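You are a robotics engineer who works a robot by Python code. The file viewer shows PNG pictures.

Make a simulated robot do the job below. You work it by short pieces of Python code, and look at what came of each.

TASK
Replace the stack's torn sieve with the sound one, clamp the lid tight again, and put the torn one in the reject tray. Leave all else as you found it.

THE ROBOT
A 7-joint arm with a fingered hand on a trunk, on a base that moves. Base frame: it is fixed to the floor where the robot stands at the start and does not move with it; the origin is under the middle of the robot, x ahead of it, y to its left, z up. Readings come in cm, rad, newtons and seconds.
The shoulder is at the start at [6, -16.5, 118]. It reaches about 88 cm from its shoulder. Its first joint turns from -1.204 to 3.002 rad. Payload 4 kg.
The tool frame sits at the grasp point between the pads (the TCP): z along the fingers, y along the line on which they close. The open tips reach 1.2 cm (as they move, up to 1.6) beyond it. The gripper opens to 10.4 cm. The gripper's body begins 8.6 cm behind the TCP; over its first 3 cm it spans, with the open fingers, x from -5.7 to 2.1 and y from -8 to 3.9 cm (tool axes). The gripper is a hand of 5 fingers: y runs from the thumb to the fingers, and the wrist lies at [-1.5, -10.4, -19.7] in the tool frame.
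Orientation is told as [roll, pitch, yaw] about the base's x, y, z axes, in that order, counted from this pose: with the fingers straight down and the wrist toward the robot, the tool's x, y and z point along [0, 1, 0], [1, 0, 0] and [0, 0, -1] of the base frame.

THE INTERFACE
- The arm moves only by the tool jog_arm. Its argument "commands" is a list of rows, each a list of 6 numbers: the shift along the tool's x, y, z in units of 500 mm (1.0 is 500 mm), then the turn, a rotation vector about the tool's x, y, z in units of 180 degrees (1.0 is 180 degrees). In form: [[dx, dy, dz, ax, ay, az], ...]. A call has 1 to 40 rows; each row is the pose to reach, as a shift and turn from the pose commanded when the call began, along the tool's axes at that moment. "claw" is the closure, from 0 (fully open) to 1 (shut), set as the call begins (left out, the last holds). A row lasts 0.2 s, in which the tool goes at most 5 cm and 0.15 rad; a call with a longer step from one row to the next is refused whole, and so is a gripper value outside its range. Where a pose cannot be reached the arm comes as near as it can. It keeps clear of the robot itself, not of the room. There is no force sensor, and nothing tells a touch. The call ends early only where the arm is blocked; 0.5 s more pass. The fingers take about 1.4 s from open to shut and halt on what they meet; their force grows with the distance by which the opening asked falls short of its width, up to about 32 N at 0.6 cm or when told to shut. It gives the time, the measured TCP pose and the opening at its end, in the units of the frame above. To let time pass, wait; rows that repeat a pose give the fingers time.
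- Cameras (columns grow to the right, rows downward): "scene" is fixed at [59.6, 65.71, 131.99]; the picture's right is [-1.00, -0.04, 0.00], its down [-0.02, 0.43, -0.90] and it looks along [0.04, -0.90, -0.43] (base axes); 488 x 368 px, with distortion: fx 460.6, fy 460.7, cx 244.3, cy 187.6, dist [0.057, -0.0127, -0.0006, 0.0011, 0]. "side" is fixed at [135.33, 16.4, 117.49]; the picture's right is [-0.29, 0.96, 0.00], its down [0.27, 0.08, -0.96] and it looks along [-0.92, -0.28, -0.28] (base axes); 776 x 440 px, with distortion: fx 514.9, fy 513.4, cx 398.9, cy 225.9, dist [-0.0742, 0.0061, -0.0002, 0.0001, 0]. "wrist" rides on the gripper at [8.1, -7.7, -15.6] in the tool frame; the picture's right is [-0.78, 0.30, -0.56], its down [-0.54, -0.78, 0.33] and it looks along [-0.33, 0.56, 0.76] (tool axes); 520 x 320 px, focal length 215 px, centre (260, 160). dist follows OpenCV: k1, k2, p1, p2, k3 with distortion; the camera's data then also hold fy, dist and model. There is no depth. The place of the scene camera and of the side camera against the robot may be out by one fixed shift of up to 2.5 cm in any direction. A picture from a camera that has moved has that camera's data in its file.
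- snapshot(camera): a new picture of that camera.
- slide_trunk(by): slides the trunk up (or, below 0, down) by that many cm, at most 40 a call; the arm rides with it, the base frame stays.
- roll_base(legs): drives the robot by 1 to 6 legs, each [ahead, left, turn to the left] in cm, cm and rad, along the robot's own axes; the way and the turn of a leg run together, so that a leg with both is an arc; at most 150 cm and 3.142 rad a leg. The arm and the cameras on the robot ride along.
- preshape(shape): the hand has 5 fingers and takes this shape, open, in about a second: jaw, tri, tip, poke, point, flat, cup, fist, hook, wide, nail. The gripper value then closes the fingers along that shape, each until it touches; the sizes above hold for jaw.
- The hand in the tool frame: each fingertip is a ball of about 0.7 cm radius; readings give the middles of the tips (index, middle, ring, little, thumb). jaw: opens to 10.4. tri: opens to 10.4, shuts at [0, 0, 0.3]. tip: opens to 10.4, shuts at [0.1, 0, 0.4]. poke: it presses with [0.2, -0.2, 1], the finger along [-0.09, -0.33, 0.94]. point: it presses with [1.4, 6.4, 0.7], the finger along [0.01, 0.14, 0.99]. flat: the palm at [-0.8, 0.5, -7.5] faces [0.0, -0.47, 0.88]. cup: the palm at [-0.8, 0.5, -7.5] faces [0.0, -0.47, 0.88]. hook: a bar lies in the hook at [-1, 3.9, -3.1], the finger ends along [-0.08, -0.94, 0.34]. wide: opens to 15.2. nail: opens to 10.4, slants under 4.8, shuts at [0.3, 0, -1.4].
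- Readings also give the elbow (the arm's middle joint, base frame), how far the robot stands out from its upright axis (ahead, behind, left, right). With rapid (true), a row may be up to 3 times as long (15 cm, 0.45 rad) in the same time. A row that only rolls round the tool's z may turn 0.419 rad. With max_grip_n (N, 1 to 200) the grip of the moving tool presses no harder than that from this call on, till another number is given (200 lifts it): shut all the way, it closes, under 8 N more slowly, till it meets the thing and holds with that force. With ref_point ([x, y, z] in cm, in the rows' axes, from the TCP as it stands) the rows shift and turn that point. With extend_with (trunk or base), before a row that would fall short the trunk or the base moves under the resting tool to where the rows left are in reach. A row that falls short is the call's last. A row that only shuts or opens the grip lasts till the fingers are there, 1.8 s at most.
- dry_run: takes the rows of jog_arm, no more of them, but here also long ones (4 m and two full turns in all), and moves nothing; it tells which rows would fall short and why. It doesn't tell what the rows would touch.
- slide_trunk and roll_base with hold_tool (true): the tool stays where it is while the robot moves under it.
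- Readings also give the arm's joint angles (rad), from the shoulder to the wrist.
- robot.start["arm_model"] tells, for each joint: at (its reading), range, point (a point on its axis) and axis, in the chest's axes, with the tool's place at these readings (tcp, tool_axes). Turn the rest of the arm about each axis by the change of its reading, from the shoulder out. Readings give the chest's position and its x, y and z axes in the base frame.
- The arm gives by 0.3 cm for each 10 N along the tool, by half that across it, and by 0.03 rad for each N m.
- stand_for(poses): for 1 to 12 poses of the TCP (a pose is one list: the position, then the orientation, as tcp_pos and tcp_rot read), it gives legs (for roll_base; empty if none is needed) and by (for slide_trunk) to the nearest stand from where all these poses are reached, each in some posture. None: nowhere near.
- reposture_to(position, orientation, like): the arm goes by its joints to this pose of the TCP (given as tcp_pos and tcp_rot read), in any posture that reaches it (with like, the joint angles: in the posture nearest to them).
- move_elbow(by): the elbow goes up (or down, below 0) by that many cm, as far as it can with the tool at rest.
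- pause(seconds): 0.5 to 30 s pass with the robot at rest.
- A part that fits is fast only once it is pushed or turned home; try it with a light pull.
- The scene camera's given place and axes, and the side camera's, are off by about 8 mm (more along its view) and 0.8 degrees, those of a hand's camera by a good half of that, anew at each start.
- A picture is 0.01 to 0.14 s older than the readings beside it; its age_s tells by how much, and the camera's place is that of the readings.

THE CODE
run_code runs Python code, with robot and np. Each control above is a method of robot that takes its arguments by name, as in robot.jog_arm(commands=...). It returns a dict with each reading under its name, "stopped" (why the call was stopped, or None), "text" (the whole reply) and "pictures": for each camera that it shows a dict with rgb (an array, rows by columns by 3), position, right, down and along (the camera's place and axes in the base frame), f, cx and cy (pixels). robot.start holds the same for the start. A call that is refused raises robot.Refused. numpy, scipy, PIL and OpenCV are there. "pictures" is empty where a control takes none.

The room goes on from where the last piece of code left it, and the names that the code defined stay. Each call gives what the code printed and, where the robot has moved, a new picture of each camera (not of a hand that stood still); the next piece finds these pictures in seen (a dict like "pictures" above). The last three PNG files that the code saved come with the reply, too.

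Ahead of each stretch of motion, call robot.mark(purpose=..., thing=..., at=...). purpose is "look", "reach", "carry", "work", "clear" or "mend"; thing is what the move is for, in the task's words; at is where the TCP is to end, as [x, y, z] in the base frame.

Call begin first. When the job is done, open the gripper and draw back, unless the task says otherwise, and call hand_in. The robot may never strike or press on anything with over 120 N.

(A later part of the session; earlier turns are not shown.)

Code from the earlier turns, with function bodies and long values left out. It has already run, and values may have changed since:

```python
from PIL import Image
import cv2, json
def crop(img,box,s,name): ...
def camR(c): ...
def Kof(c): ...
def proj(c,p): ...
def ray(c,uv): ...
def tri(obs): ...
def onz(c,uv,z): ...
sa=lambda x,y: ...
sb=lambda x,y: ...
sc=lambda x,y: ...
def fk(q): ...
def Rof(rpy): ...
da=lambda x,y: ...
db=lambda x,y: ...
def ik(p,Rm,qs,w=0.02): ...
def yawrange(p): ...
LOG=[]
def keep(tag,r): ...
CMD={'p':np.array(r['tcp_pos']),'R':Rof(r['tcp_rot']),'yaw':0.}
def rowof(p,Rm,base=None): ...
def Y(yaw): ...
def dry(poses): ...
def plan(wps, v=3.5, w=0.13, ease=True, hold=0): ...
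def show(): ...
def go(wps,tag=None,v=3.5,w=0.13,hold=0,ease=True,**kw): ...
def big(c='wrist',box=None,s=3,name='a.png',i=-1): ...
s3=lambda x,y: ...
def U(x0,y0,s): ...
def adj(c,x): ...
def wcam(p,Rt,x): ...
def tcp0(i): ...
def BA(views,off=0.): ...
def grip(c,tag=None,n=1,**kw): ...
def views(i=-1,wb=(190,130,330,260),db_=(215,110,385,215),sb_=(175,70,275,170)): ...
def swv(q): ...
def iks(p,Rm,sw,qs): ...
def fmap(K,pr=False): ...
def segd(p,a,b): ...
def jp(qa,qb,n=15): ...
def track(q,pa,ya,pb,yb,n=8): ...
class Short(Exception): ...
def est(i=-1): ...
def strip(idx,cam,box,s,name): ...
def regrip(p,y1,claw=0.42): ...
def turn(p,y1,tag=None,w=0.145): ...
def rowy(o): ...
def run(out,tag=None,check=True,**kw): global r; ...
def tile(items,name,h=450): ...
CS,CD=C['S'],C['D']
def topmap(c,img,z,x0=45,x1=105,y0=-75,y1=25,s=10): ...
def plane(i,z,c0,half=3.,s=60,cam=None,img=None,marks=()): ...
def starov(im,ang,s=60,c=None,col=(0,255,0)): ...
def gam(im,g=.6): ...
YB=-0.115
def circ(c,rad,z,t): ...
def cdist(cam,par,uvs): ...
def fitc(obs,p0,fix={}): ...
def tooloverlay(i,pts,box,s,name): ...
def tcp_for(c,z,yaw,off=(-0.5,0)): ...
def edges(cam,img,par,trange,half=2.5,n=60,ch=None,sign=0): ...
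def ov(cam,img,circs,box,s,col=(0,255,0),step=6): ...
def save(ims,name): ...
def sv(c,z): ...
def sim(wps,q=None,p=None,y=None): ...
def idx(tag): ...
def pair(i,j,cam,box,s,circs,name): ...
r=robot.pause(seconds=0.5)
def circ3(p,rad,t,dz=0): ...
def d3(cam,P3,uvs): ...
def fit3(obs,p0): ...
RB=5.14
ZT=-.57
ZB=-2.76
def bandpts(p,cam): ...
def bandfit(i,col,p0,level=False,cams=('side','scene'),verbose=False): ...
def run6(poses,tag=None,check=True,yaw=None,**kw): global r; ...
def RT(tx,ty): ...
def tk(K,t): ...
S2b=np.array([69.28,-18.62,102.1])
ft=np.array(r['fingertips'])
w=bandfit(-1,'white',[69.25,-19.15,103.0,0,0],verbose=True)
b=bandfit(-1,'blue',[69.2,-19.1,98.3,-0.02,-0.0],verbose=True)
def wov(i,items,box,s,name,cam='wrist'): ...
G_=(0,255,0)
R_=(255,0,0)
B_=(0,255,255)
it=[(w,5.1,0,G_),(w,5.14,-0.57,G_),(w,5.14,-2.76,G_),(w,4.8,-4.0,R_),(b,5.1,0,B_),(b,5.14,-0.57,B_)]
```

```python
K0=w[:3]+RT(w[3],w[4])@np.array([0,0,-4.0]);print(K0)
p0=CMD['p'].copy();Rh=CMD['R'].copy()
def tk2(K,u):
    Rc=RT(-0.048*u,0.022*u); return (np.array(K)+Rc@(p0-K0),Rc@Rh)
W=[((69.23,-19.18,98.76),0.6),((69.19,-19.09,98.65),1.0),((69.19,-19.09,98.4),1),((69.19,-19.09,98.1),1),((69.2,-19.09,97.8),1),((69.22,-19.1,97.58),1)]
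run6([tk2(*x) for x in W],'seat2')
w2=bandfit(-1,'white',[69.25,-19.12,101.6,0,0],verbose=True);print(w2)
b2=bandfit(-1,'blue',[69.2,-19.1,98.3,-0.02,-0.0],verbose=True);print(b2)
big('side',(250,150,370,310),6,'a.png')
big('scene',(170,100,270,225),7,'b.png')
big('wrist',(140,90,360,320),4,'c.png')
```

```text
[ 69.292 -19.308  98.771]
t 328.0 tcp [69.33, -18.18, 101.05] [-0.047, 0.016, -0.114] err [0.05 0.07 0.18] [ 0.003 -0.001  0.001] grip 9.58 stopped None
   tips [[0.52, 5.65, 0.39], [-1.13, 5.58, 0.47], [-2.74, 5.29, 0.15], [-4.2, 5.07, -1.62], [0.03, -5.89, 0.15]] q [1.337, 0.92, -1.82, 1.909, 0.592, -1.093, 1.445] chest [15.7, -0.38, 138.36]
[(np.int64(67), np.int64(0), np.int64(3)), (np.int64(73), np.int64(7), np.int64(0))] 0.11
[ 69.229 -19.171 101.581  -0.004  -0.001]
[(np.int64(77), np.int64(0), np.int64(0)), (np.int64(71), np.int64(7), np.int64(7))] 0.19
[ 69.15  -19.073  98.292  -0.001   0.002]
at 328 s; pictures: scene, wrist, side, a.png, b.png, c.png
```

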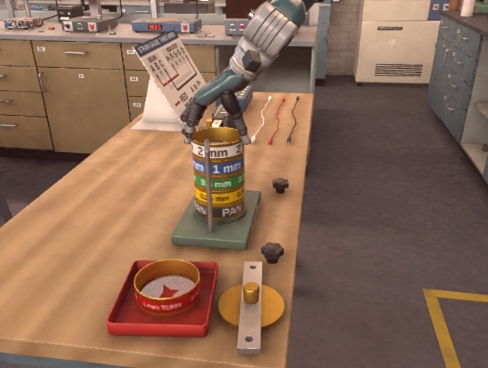

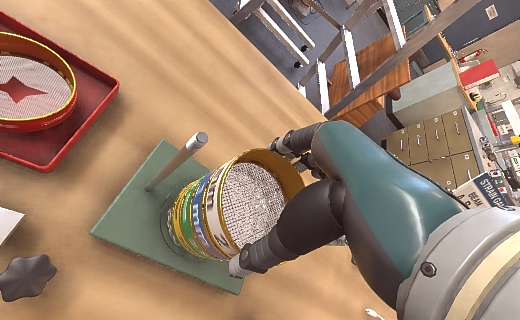

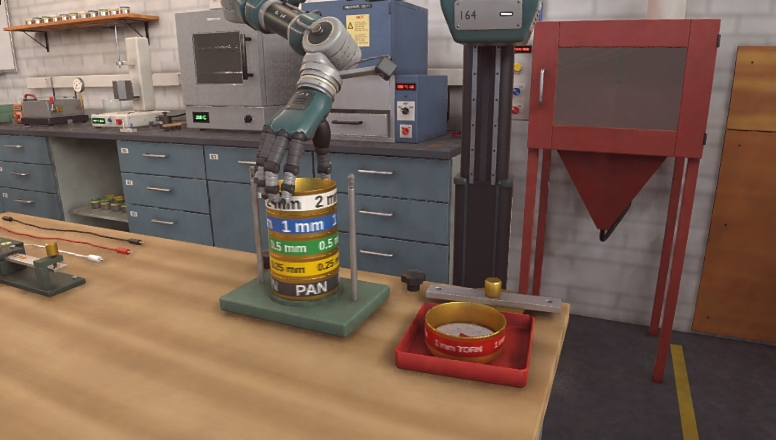

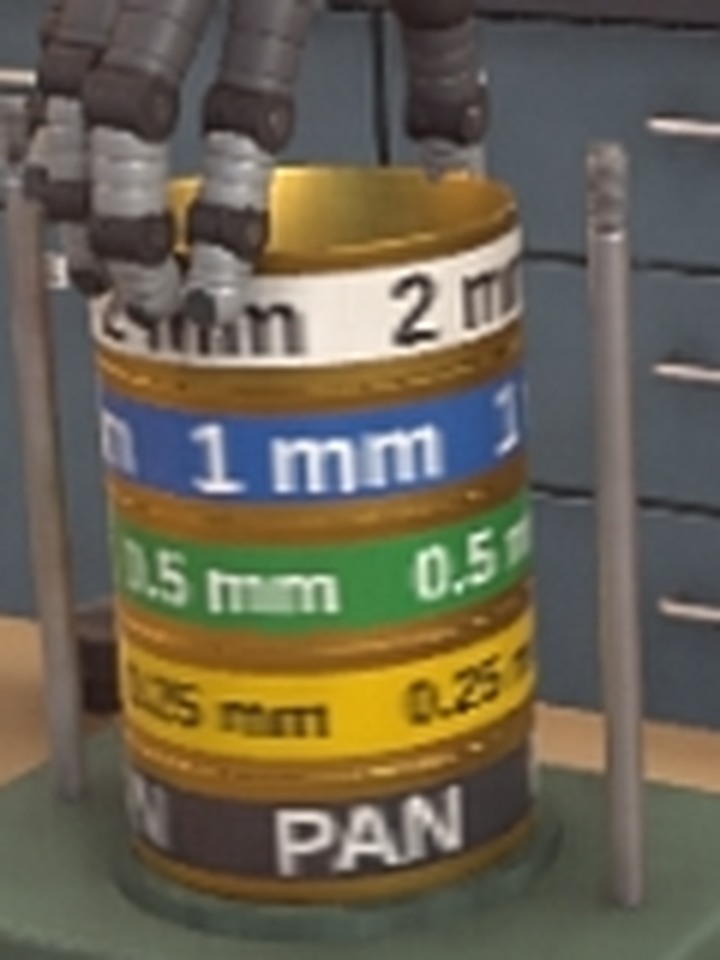

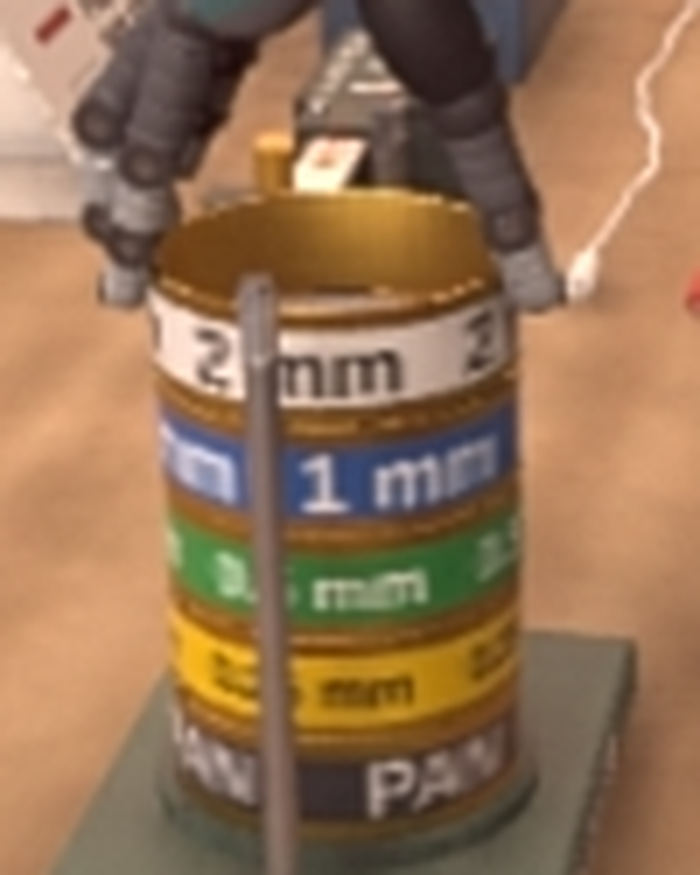

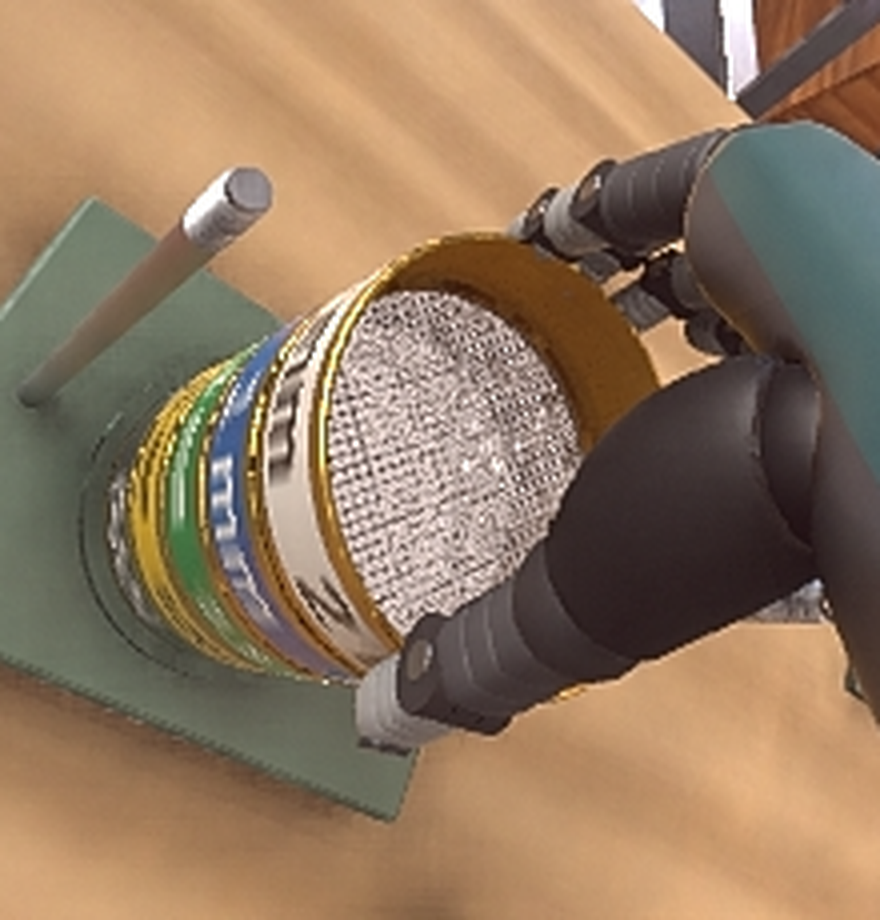

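```python
run6([tk2((69.29,-19.08,97.5),1),tk2((69.3,-19.08,97.42),1)])
p=CMD['p'].copy();Rn=CMD['R'].copy()
robot.mark(purpose='clear',thing='2 mm sieve',at=[float(p[0]),float(p[1]),105.5])
def Rmix(u): return RT(-0.048*(1-u),0.022*(1-u))@Y(YB)
run6([(p,Rn)]*2+[(p+[0,0,0.6],Rmix(0.1)),(p+[0,0,2.2],Rmix(0.5)),(p+[0,0.2,4.6],Rmix(1))],'rel2b',claw=0.17,yaw=YB)
w3=bandfit(-1,'white',[69.25,-19.12,101.5,0,0],verbose=True);print(w3)
assert abs(w3[2]-101.46)<0.12 and abs(w3[3])<0.03 and abs(w3[4])<0.03
robot.mark(purpose='reach',thing='lid',at=[61.6,8.6,84.45])
go([((68.5,-15.5,107),-0.1),((65.5,-5,106),-0.06),((62.3,5.5,99),-0.01),((61.6,8.6,94),0),((61.6,8.6,91),0)],v=4.0)
r=robot.preshape(shape='tri');show()
keep('overLid',r)
print(bandfit(-1,'white',[69.25,-19.12,101.5,0,0]),bandfit(-1,'blue',[69.2,-19.1,98.3,0,0]),bandfit(-1,'green',[69.1,-19.2,95.13,0,0]))
for t in ['atBar','gripBar','gripBar2','liftBar1','liftBar2','downLid','relLid']:
    i=idx(t); print(t,LOG[i]['r']['tcp_pos'],LOG[i]['r']['tcp_rot'],LOG[i]['r']['grip_width'],LOG[i]['r']['fingertips'])
strip([idx('relLid'),-1],'wrist',(120,90,340,320),3,'a.png')
strip([idx('downLid'),idx('gripBar2')],'wrist',(140,90,360,320),3,'b.png')
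strip([idx('relLid'),-1],'side',(250,160,370,320),5,'c.png')
```

```text
t 329.0 tcp [69.39, -18.33, 100.73] [-0.049, 0.015, -0.114] err [ 0.03 -0.1   0.02] [ 0.001 -0.001  0.001] grip 10.13 stopped None
   tips [[0.52, 5.65, 0.39], [-1.13, 5.58, 0.47], [-2.74, 5.29, 0.15], [-4.2, 5.07, -1.62], [-0.04, -5.87, 0.23]] q [1.333, 0.92, -1.82, 1.908, 0.585, -1.091, 1.449] chest [15.66, -0.36, 138.36]
t 331.5 tcp [69.34, -18.24, 105.18] [-0.003, -0.003, -0.115] err [-0.02 -0.21 -0.13] [-0.003 -0.003 -0.   ] grip 12.62 stopped None
   tips [[0.53, 6.97, -0.37], [-1.13, 7.02, -0.38], [-2.78, 7.0, -0.57], [-4.31, 6.71, -2.66], [-0.03, -6.97, -0.47]] q [1.405, 0.974, -1.792, 1.979, 0.658, -1.103, 1.422] chest [15.73, -0.42, 138.5]
[(np.int64(80), np.int64(0), np.int64(3)), (np.int64(73), np.int64(7), np.int64(0))] 0.1
[ 69.169 -19.189 101.455  -0.006   0.001]
t 334.2 tcp [61.58, 8.64, 91.06] [-0.002, -0.001, 0.0] err [-0.02  0.04  0.06] [-0.002 -0.001 -0.   ] grip 12.62 stopped None
   tips [[0.53, 6.97, -0.37], [-1.13, 7.02, -0.38], [-2.78, 7.0, -0.57], [-4.31, 6.71, -2.66], [-0.03, -6.97, -0.47]] q [1.105, 0.236, -1.904, 1.695, 0.363, -1.339, 1.827] chest [15.66, -0.23, 138.04]
t 335.1 tcp [61.59, 8.61, 91.09] [-0.002, -0.003, -0.002] err [-0.01  0.01  0.09] [-0.002 -0.003 -0.002] grip 9.76 stopped None
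   tips [[0.92, 5.88, 0.27], [-0.91, 5.91, 0.43], [-2.59, -0.74, -5.35], [-3.71, -0.79, -5.61], [0.09, -5.86, 0.24]] q [1.105, 0.237, -1.904, 1.696, 0.363, -1.34, 1.827] chest [15.66, -0.24, 138.04]
[ 69.169 -19.189 101.452  -0.005   0.   ] [ 69.154 -19.087  98.293  -0.001   0.002] [ 69.102 -19.225  95.136  -0.024   0.002]
atBar [69.25, -19.15, 102.83] [0.002, 0.0, -0.116] 5.89 [[0.81, 3.5, 0.43], [-0.93, 3.63, 0.37], [-2.5, -0.73, -5.53], [-3.53, -0.74, -6.24], [0.0, -3.7, 0.33]]
gripBar [69.23, -19.12, 102.82] [0.002, 0.002, -0.116] 4.73 [[0.83, 2.74, 0.38], [-0.89, 2.87, 0.41], [-2.5, -0.73, -5.53], [-3.53, -0.74, -6.24], [-0.03, -3.48, 0.25]]
gripBar2 [69.22, -19.14, 102.85] [0.002, 0.003, -0.116] 2.57 [[0.85, 2.12, 0.46], [-0.89, 2.09, 0.49], [-2.55, -0.59, -5.75], [-3.61, -0.81, -6.33], [0.02, -2.0, 0.28]]
liftBar1 [69.18, -18.97, 104.12] [0.0, 0.002, -0.115] 2.39 [[0.77, 2.04, 0.39], [-0.73, 2.05, 0.4], [-2.5, -0.38, -6.62], [-3.73, -0.53, -7.13], [0.02, -2.0, 0.28]]
liftBar2 [69.17, -19.18, 106.7] [0.002, 0.001, -0.115] 2.39 [[0.77, 2.04, 0.39], [-0.73, 2.05, 0.4], [-2.5, -0.38, -6.62], [-3.73, -0.53, -7.13], [0.02, -2.0, 0.28]]
downLid [61.57, 8.58, 84.51] [0.002, 0.001, -0.002] 2.4 [[0.77, 2.04, 0.39], [-0.73, 2.05, 0.4], [-2.5, -0.38, -6.62], [-3.73, -0.53, -7.13], [0.02, -2.0, 0.28]]
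relLid [61.51, 8.66, 90.88] [0.002, 0.001, -0.004] 5.88 [[0.98, 3.57, 0.41], [-0.79, 3.46, 0.36], [-2.5, -0.64, -5.58], [-3.6, -0.74, -6.19], [-0.04, -3.72, 0.26]]
at 337 s; pictures: scene, wrist, side, a.png, b.png, c.png
```

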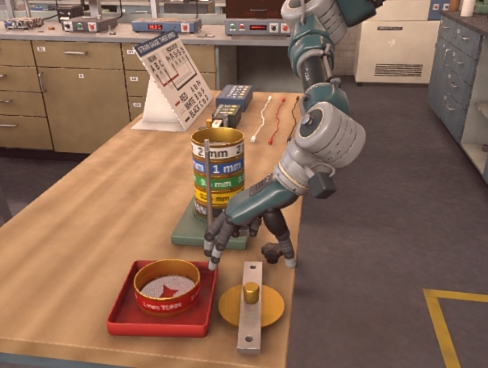

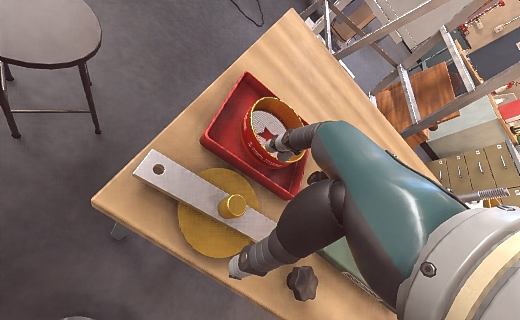

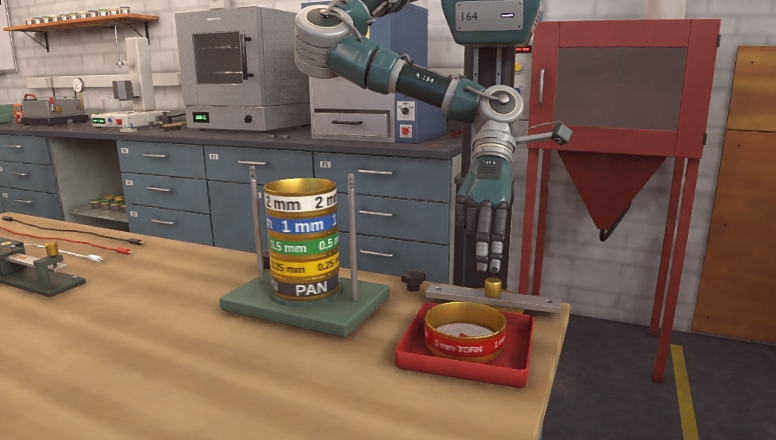

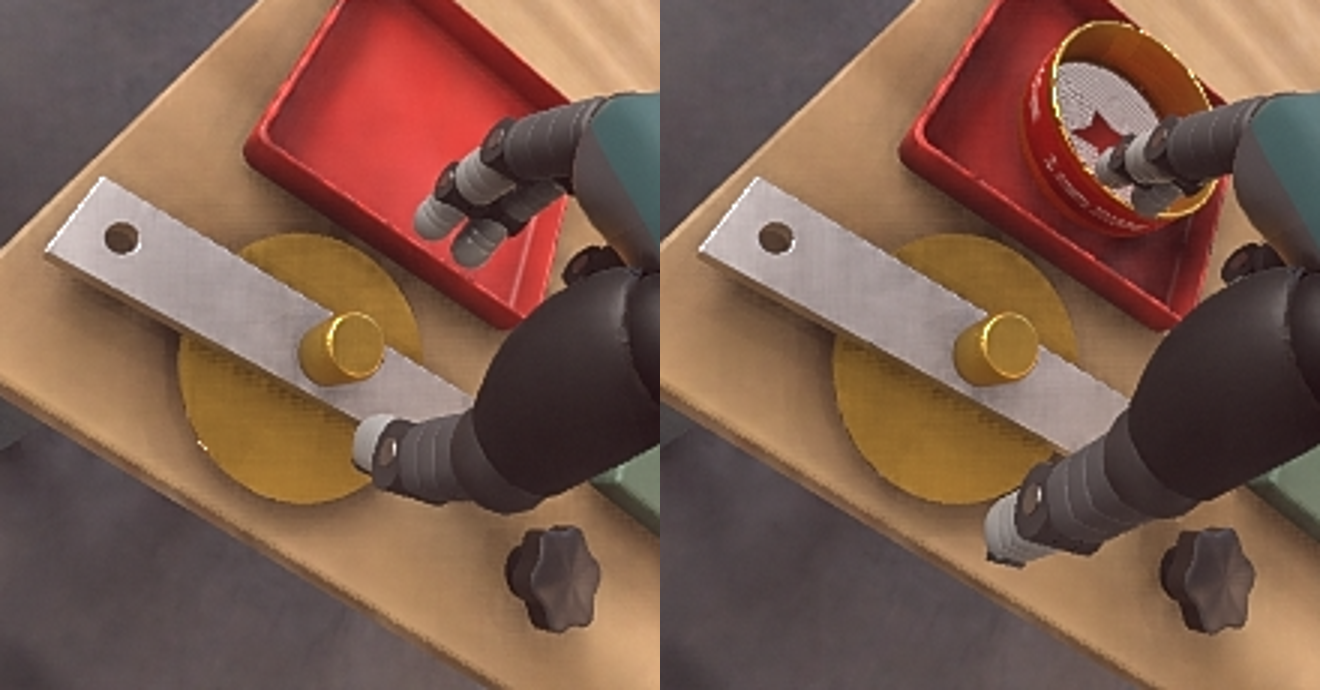

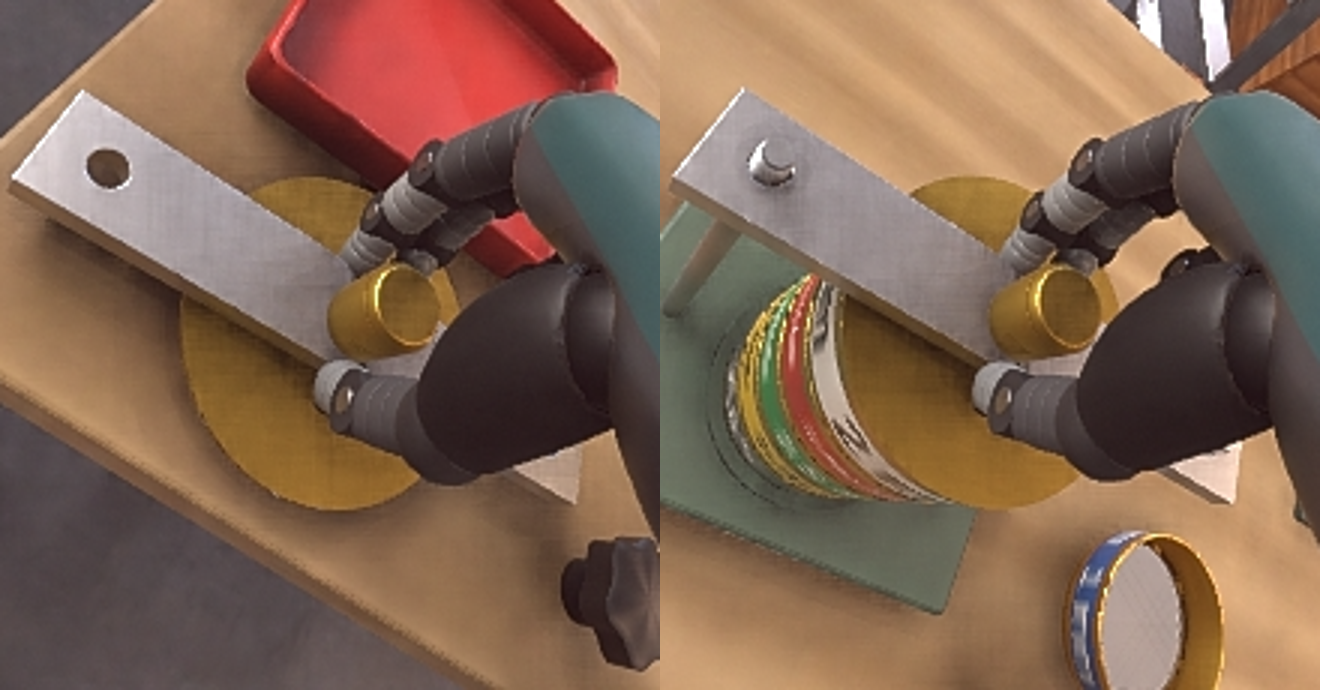

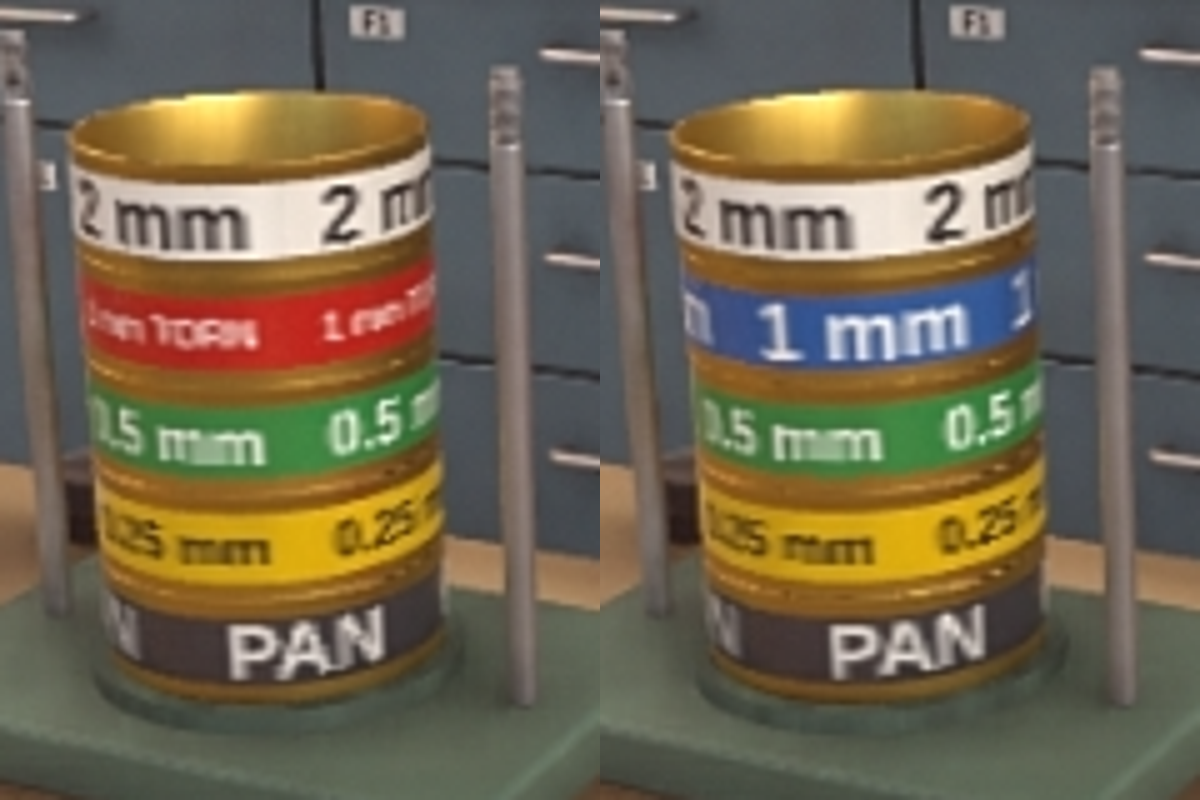

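```python
go([((61.6,8.6,84.47),0)],'atBar2',v=1.6,claw=0.45)
strip([idx('atBar'),-1],'wrist',(140,90,360,320),3,'a.png')
grip(1.0,'gripBar3',n=5,max_grip_n=20)
strip([idx('gripBar2'),-1],'wrist',(140,90,360,320),3,'b.png')
```

```text
t 340.7 tcp [61.68, 8.55, 84.56] [0.0, 0.0, 0.0] err [ 0.08 -0.05  0.09] [0. 0. 0.] grip 5.66 stopped None
   tips [[0.88, 3.52, 0.44], [-0.85, 3.61, 0.38], [-2.5, -0.68, -5.51], [-3.67, -0.83, -6.18], [0.02, -3.58, 0.19]] q [1.011, 0.185, -1.963, 1.51, 0.284, -1.213, 1.868] chest [15.62, -0.19, 138.16]
t 343.2 tcp [61.75, 8.58, 85.02] [0.001, -0.007, -0.003] err [ 0.15 -0.02  0.55] [ 0.001 -0.007 -0.003] grip 2.11 stopped None
   tips [[0.79, 1.39, 0.31], [-0.88, 1.72, 0.35], [-2.52, -0.65, -6.36], [-3.7, -0.63, -6.94], [0.0, -1.8, 0.21]] q [1.016, 0.185, -1.96, 1.515, 0.283, -1.22, 1.869] chest [15.54, -0.19, 138.14]
at 343 s; pictures: scene, wrist, side, a.png, b.png
```

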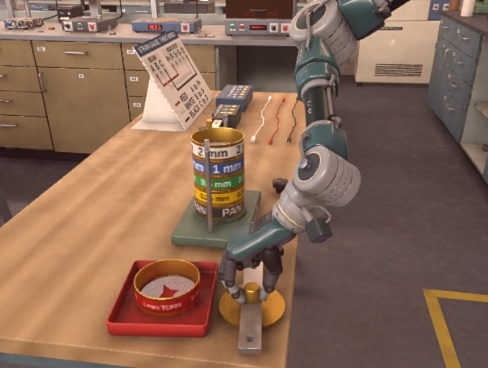

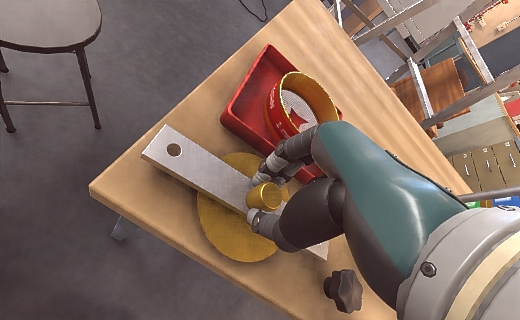

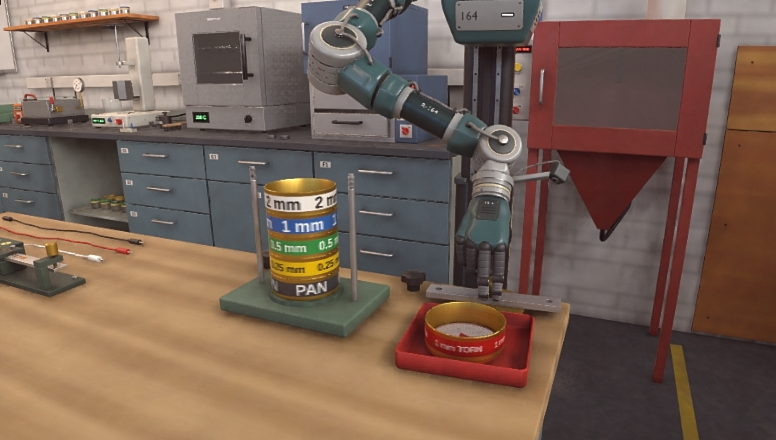

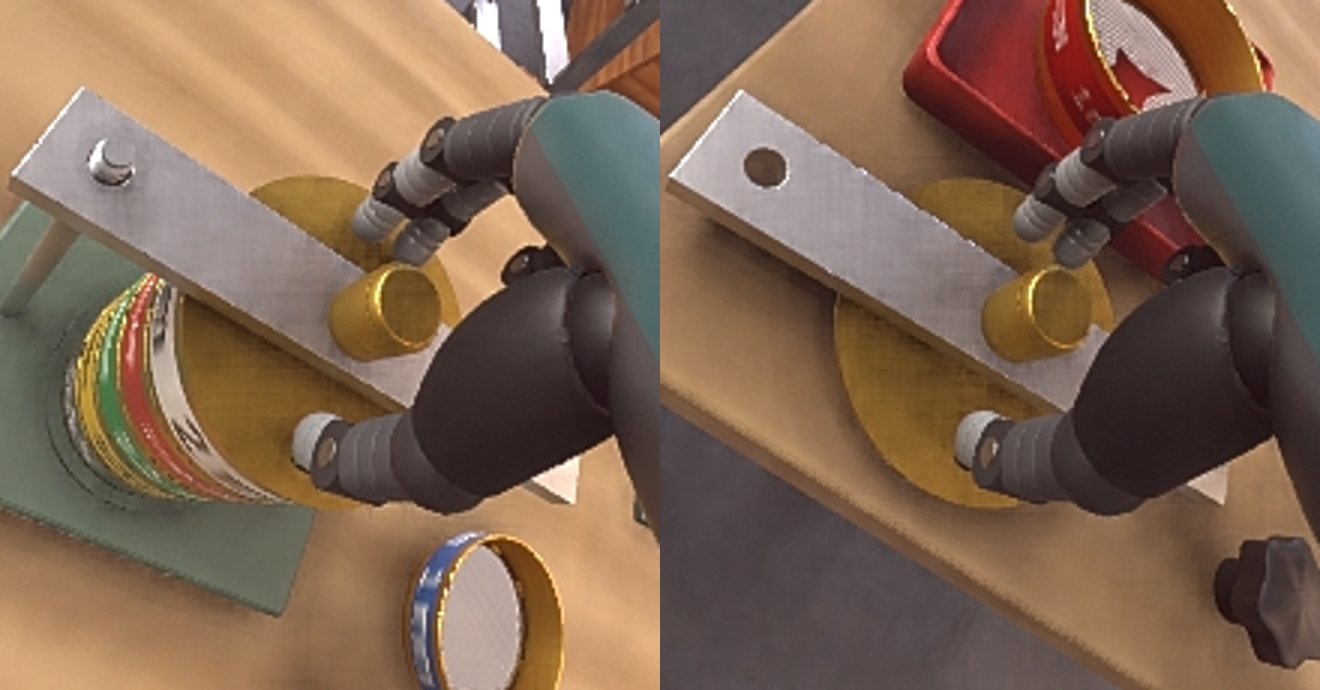

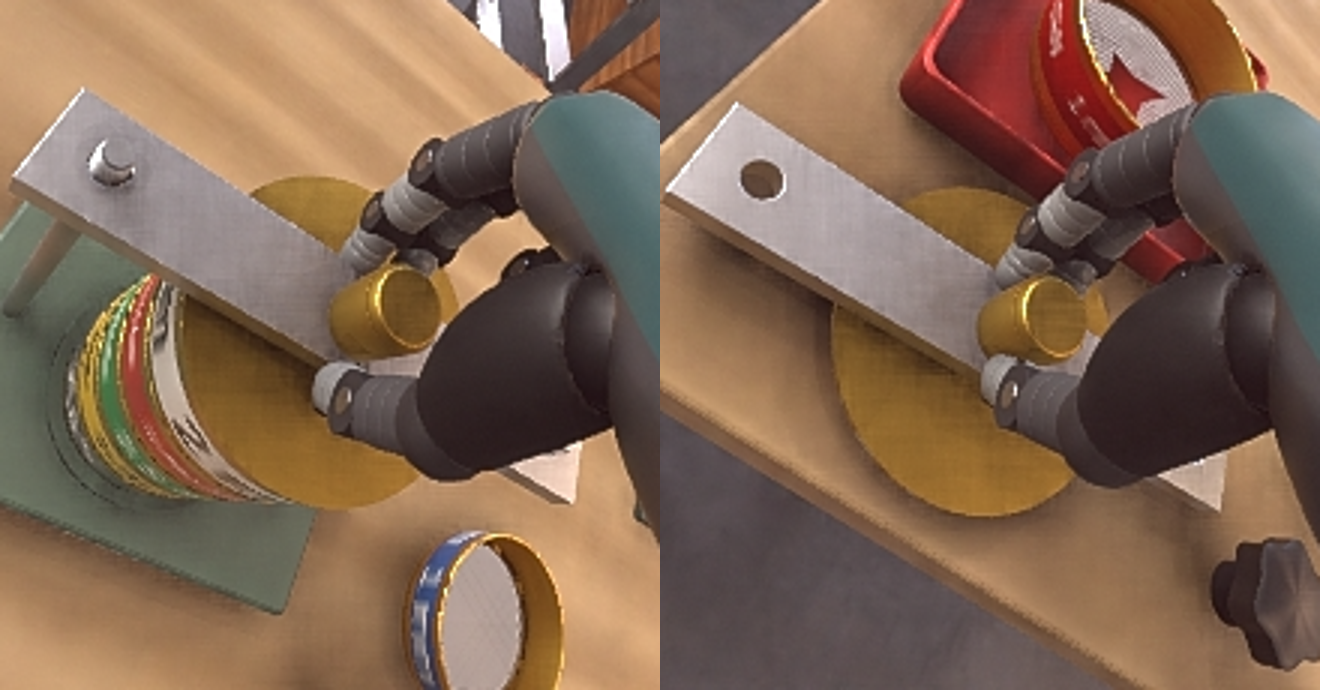

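```python
robot.mark(purpose='mend',thing='lid: grip its bar anew, lower',at=[61.58,8.6,84.28])
RLID=RT(0,-0.04)
p=CMD['p'].copy()
run6([(p,Y(0)),(p,Y(0)),(np.array([61.58,8.6,84.4]),RT(0,-0.025)@Y(0)),(np.array([61.57,8.6,84.28]),RLID@Y(0))],'atBar3',claw=0.58)
strip([idx('atBar'),-1],'wrist',(140,90,360,320),3,'a.png')
big('scene',(205,245,305,360),8,'b.png')
```

```text
t 345.5 tcp [61.55, 8.68, 84.34] [0.004, -0.04, 0.0] err [-0.02  0.08  0.06] [ 0.004 -0.     0.   ] grip 4.37 stopped None
   tips [[1.02, 2.88, 0.36], [-0.92, 2.99, 0.4], [-2.49, -0.7, -5.63], [-3.58, -0.92, -6.18], [0.01, -3.04, 0.34]] q [0.997, 0.185, -1.974, 1.515, 0.223, -1.23, 1.902] chest [15.66, -0.23, 138.1]
at 346 s; pictures: scene, wrist, side, a.png, b.png
```

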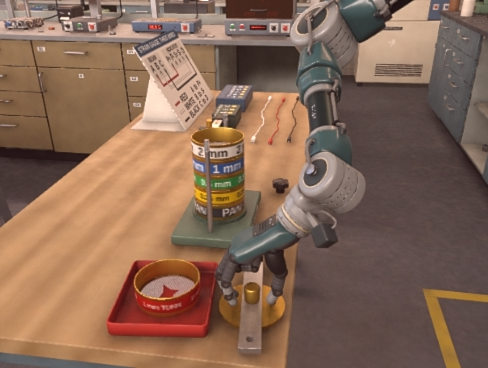

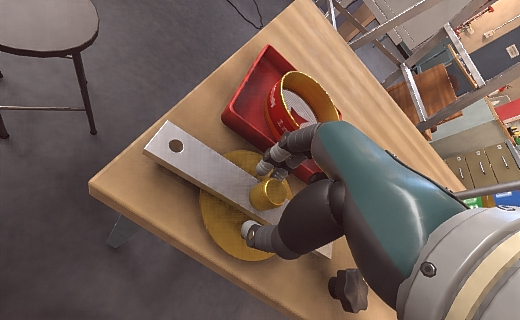

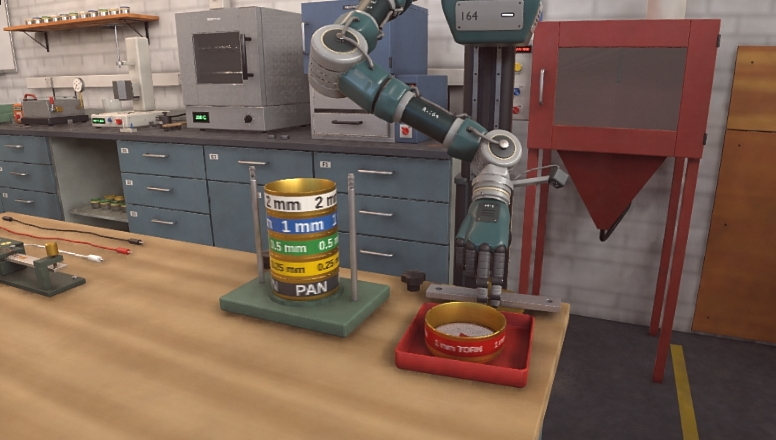

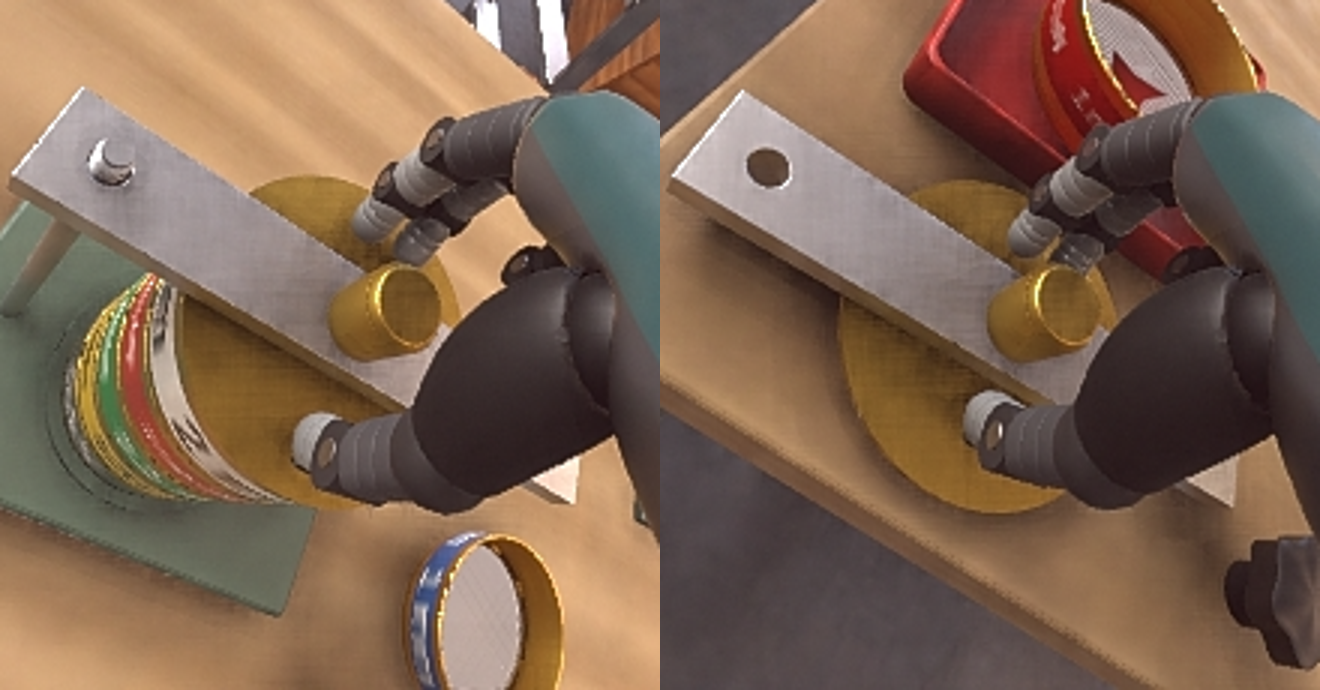

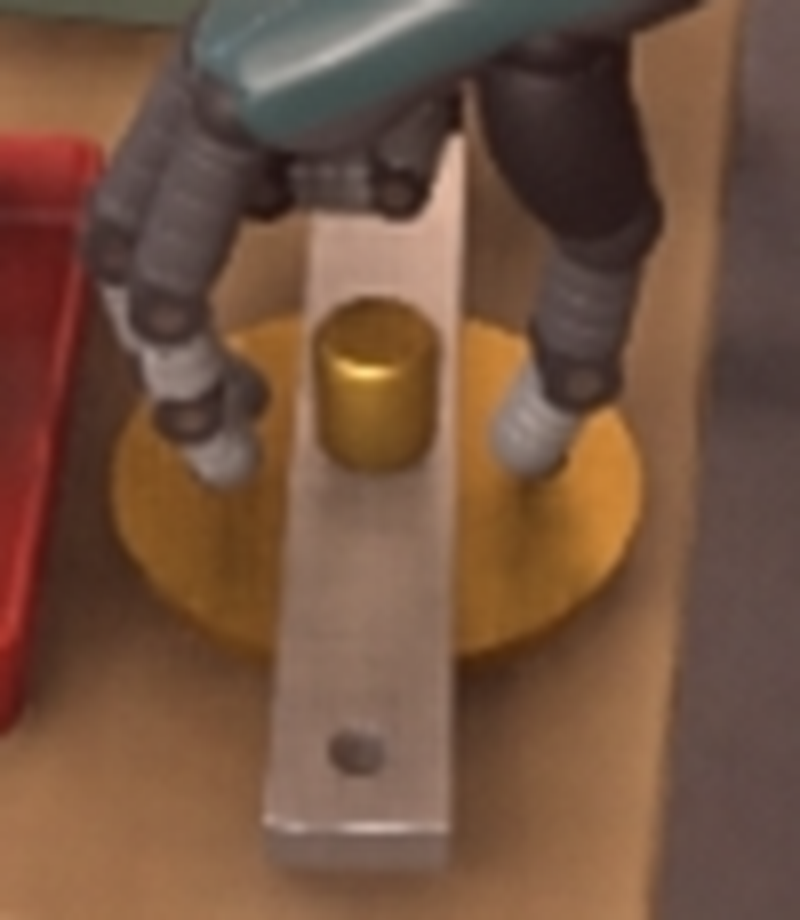

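```python
run6([(np.array([61.57,8.6,84.08]),RLID@Y(0))],'atBar4')
ez=r['tcp_pos'][2]-84.08
big('scene',(205,245,305,360),6,'a.png')
if ez<0.35:
    run6([(CMD['p'].copy(),CMD['R'].copy())]*3,'gripBar4',claw=1.0,max_grip_n=20)
strip([idx('gripBar2'),-1],'wrist',(140,90,360,320),3,'b.png')
big('scene',(205,245,305,360),6,'c.png')
```

```text
t 345.9 tcp [61.57, 8.7, 84.33] [0.004, -0.04, 0.0] err [0.   0.1  0.25] [ 0.004 -0.     0.   ] grip 4.38 stopped None
   tips [[1.02, 2.88, 0.36], [-0.92, 2.99, 0.4], [-2.49, -0.7, -5.63], [-3.58, -0.92, -6.18], [0.01, -3.04, 0.34]] q [0.997, 0.183, -1.972, 1.511, 0.225, -1.229, 1.901] chest [15.62, -0.24, 138.1]
t 347.4 tcp [61.33, 8.77, 84.45] [0.007, -0.034, 0.001] err [-0.24  0.17  0.37] [0.007 0.006 0.001] grip 2.66 stopped None
   tips [[0.88, 2.38, 0.27], [-0.91, 2.33, 0.37], [-2.49, -0.7, -5.63], [-3.58, -0.92, -6.18], [-0.11, -2.2, 0.52]] q [0.997, 0.183, -1.969, 1.511, 0.234, -1.223, 1.895] chest [15.5, -0.17, 138.19]
at 347 s; pictures: scene, wrist, side, a.png, b.png, c.png
```

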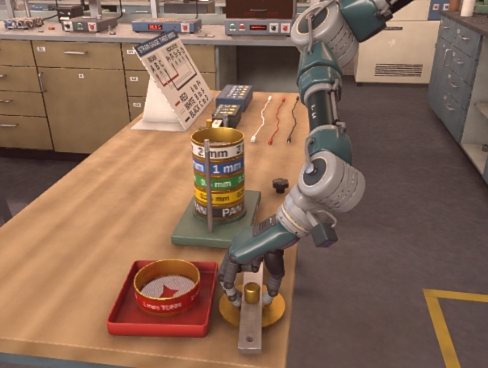

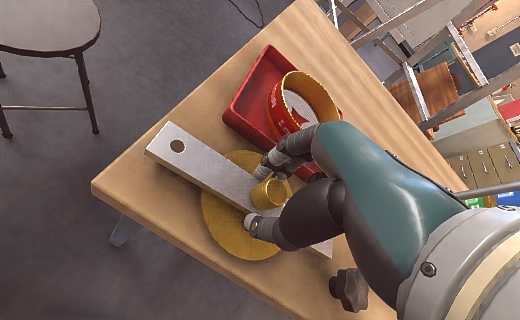

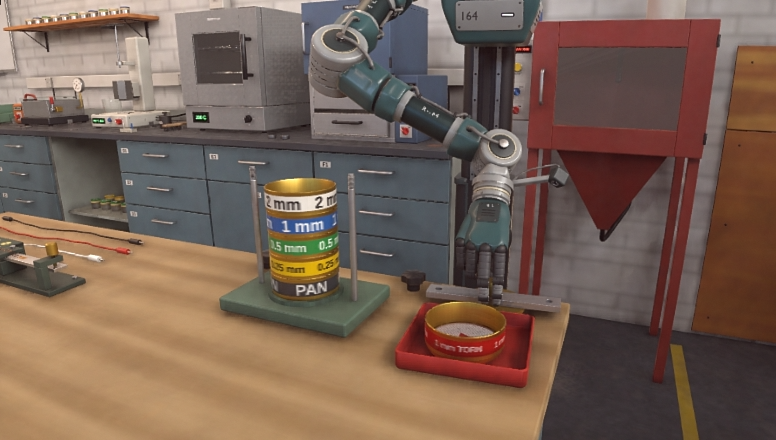

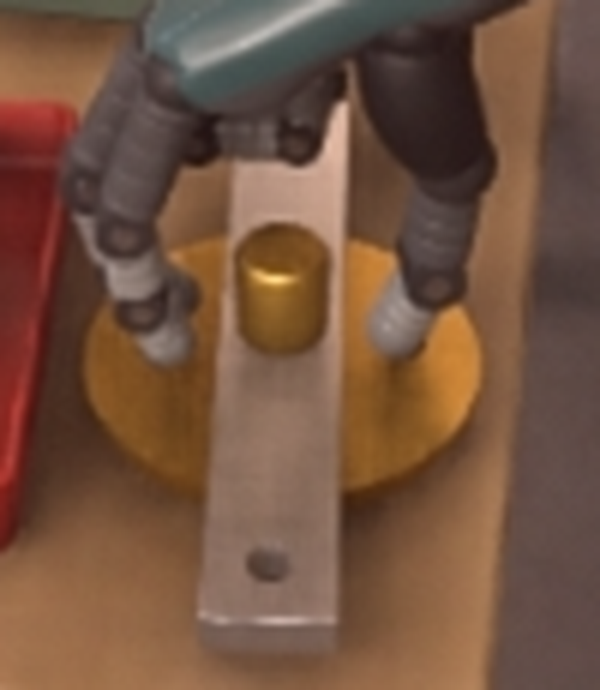

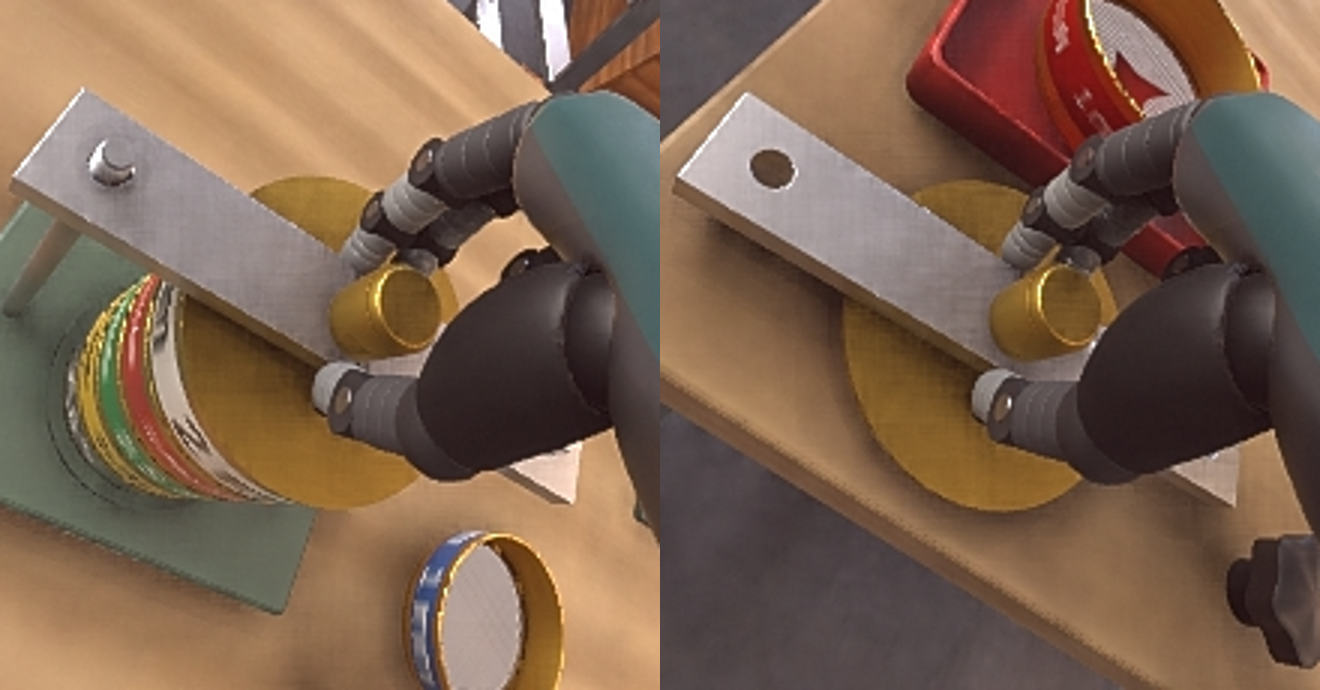

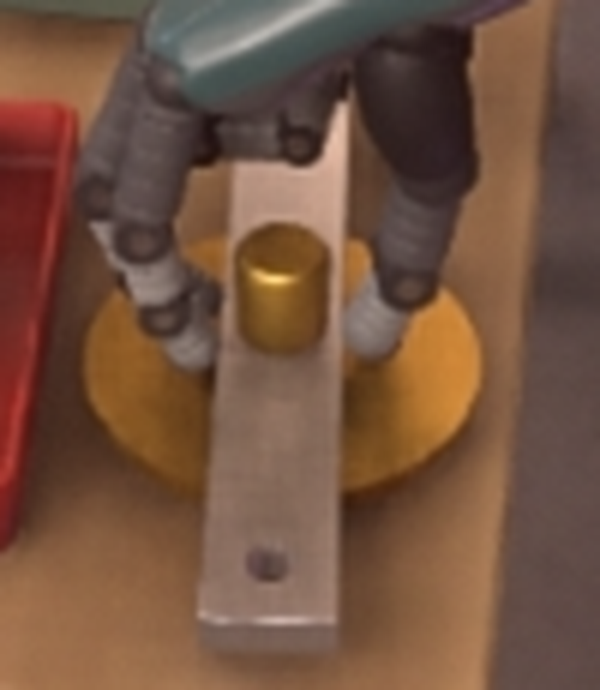

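```python
robot.mark(purpose='carry',thing='lid',at=[69.22,-19.12,102.7])
Rl=RLID@Y(0)
run6([(np.array([61.55,8.6,z]),Rl) for z in (84.2,84.28,84.32,84.35,84.4)],'gripBar5')
ft=np.array(r['fingertips'])
if 1.9<ft[0,1]<2.3 and 1.9<ft[1,1]<2.3 and ft[4,1]<-1.85:
    run6([(np.array([61.55,8.6,z]),Rl) for z in (84.7,85.4,86.3)],'liftBar3')
strip([idx('liftBar2'),-1],'wrist',(140,90,360,320),3,'b.png')
big('scene',(205,245,305,360),6,'c.png')
```

```text
t 348.9 tcp [61.57, 8.56, 84.42] [0.002, -0.038, 0.001] err [ 0.02 -0.04  0.02] [0.002 0.002 0.001] grip 2.53 stopped None
   tips [[0.85, 2.11, 0.38], [-0.79, 2.12, 0.49], [-2.46, -0.59, -6.53], [-3.71, -0.64, -6.99], [0.05, -1.96, 0.23]] q [0.995, 0.185, -1.97, 1.515, 0.225, -1.23, 1.899] chest [15.68, -0.12, 138.18]
t 350.0 tcp [61.58, 8.56, 86.22] [0.002, -0.04, 0.001] err [ 0.03 -0.04 -0.08] [0.002 0.    0.001] grip 2.52 stopped None
   tips [[0.85, 2.11, 0.38], [-0.98, 2.07, 0.42], [-2.51, -0.42, -6.57], [-3.71, -0.64, -6.99], [0.05, -1.96, 0.23]] q [1.018, 0.202, -1.951, 1.573, 0.241, -1.271, 1.883] chest [15.72, -0.12, 138.18]
at 350 s; pictures: scene, wrist, side, b.png, c.png
```

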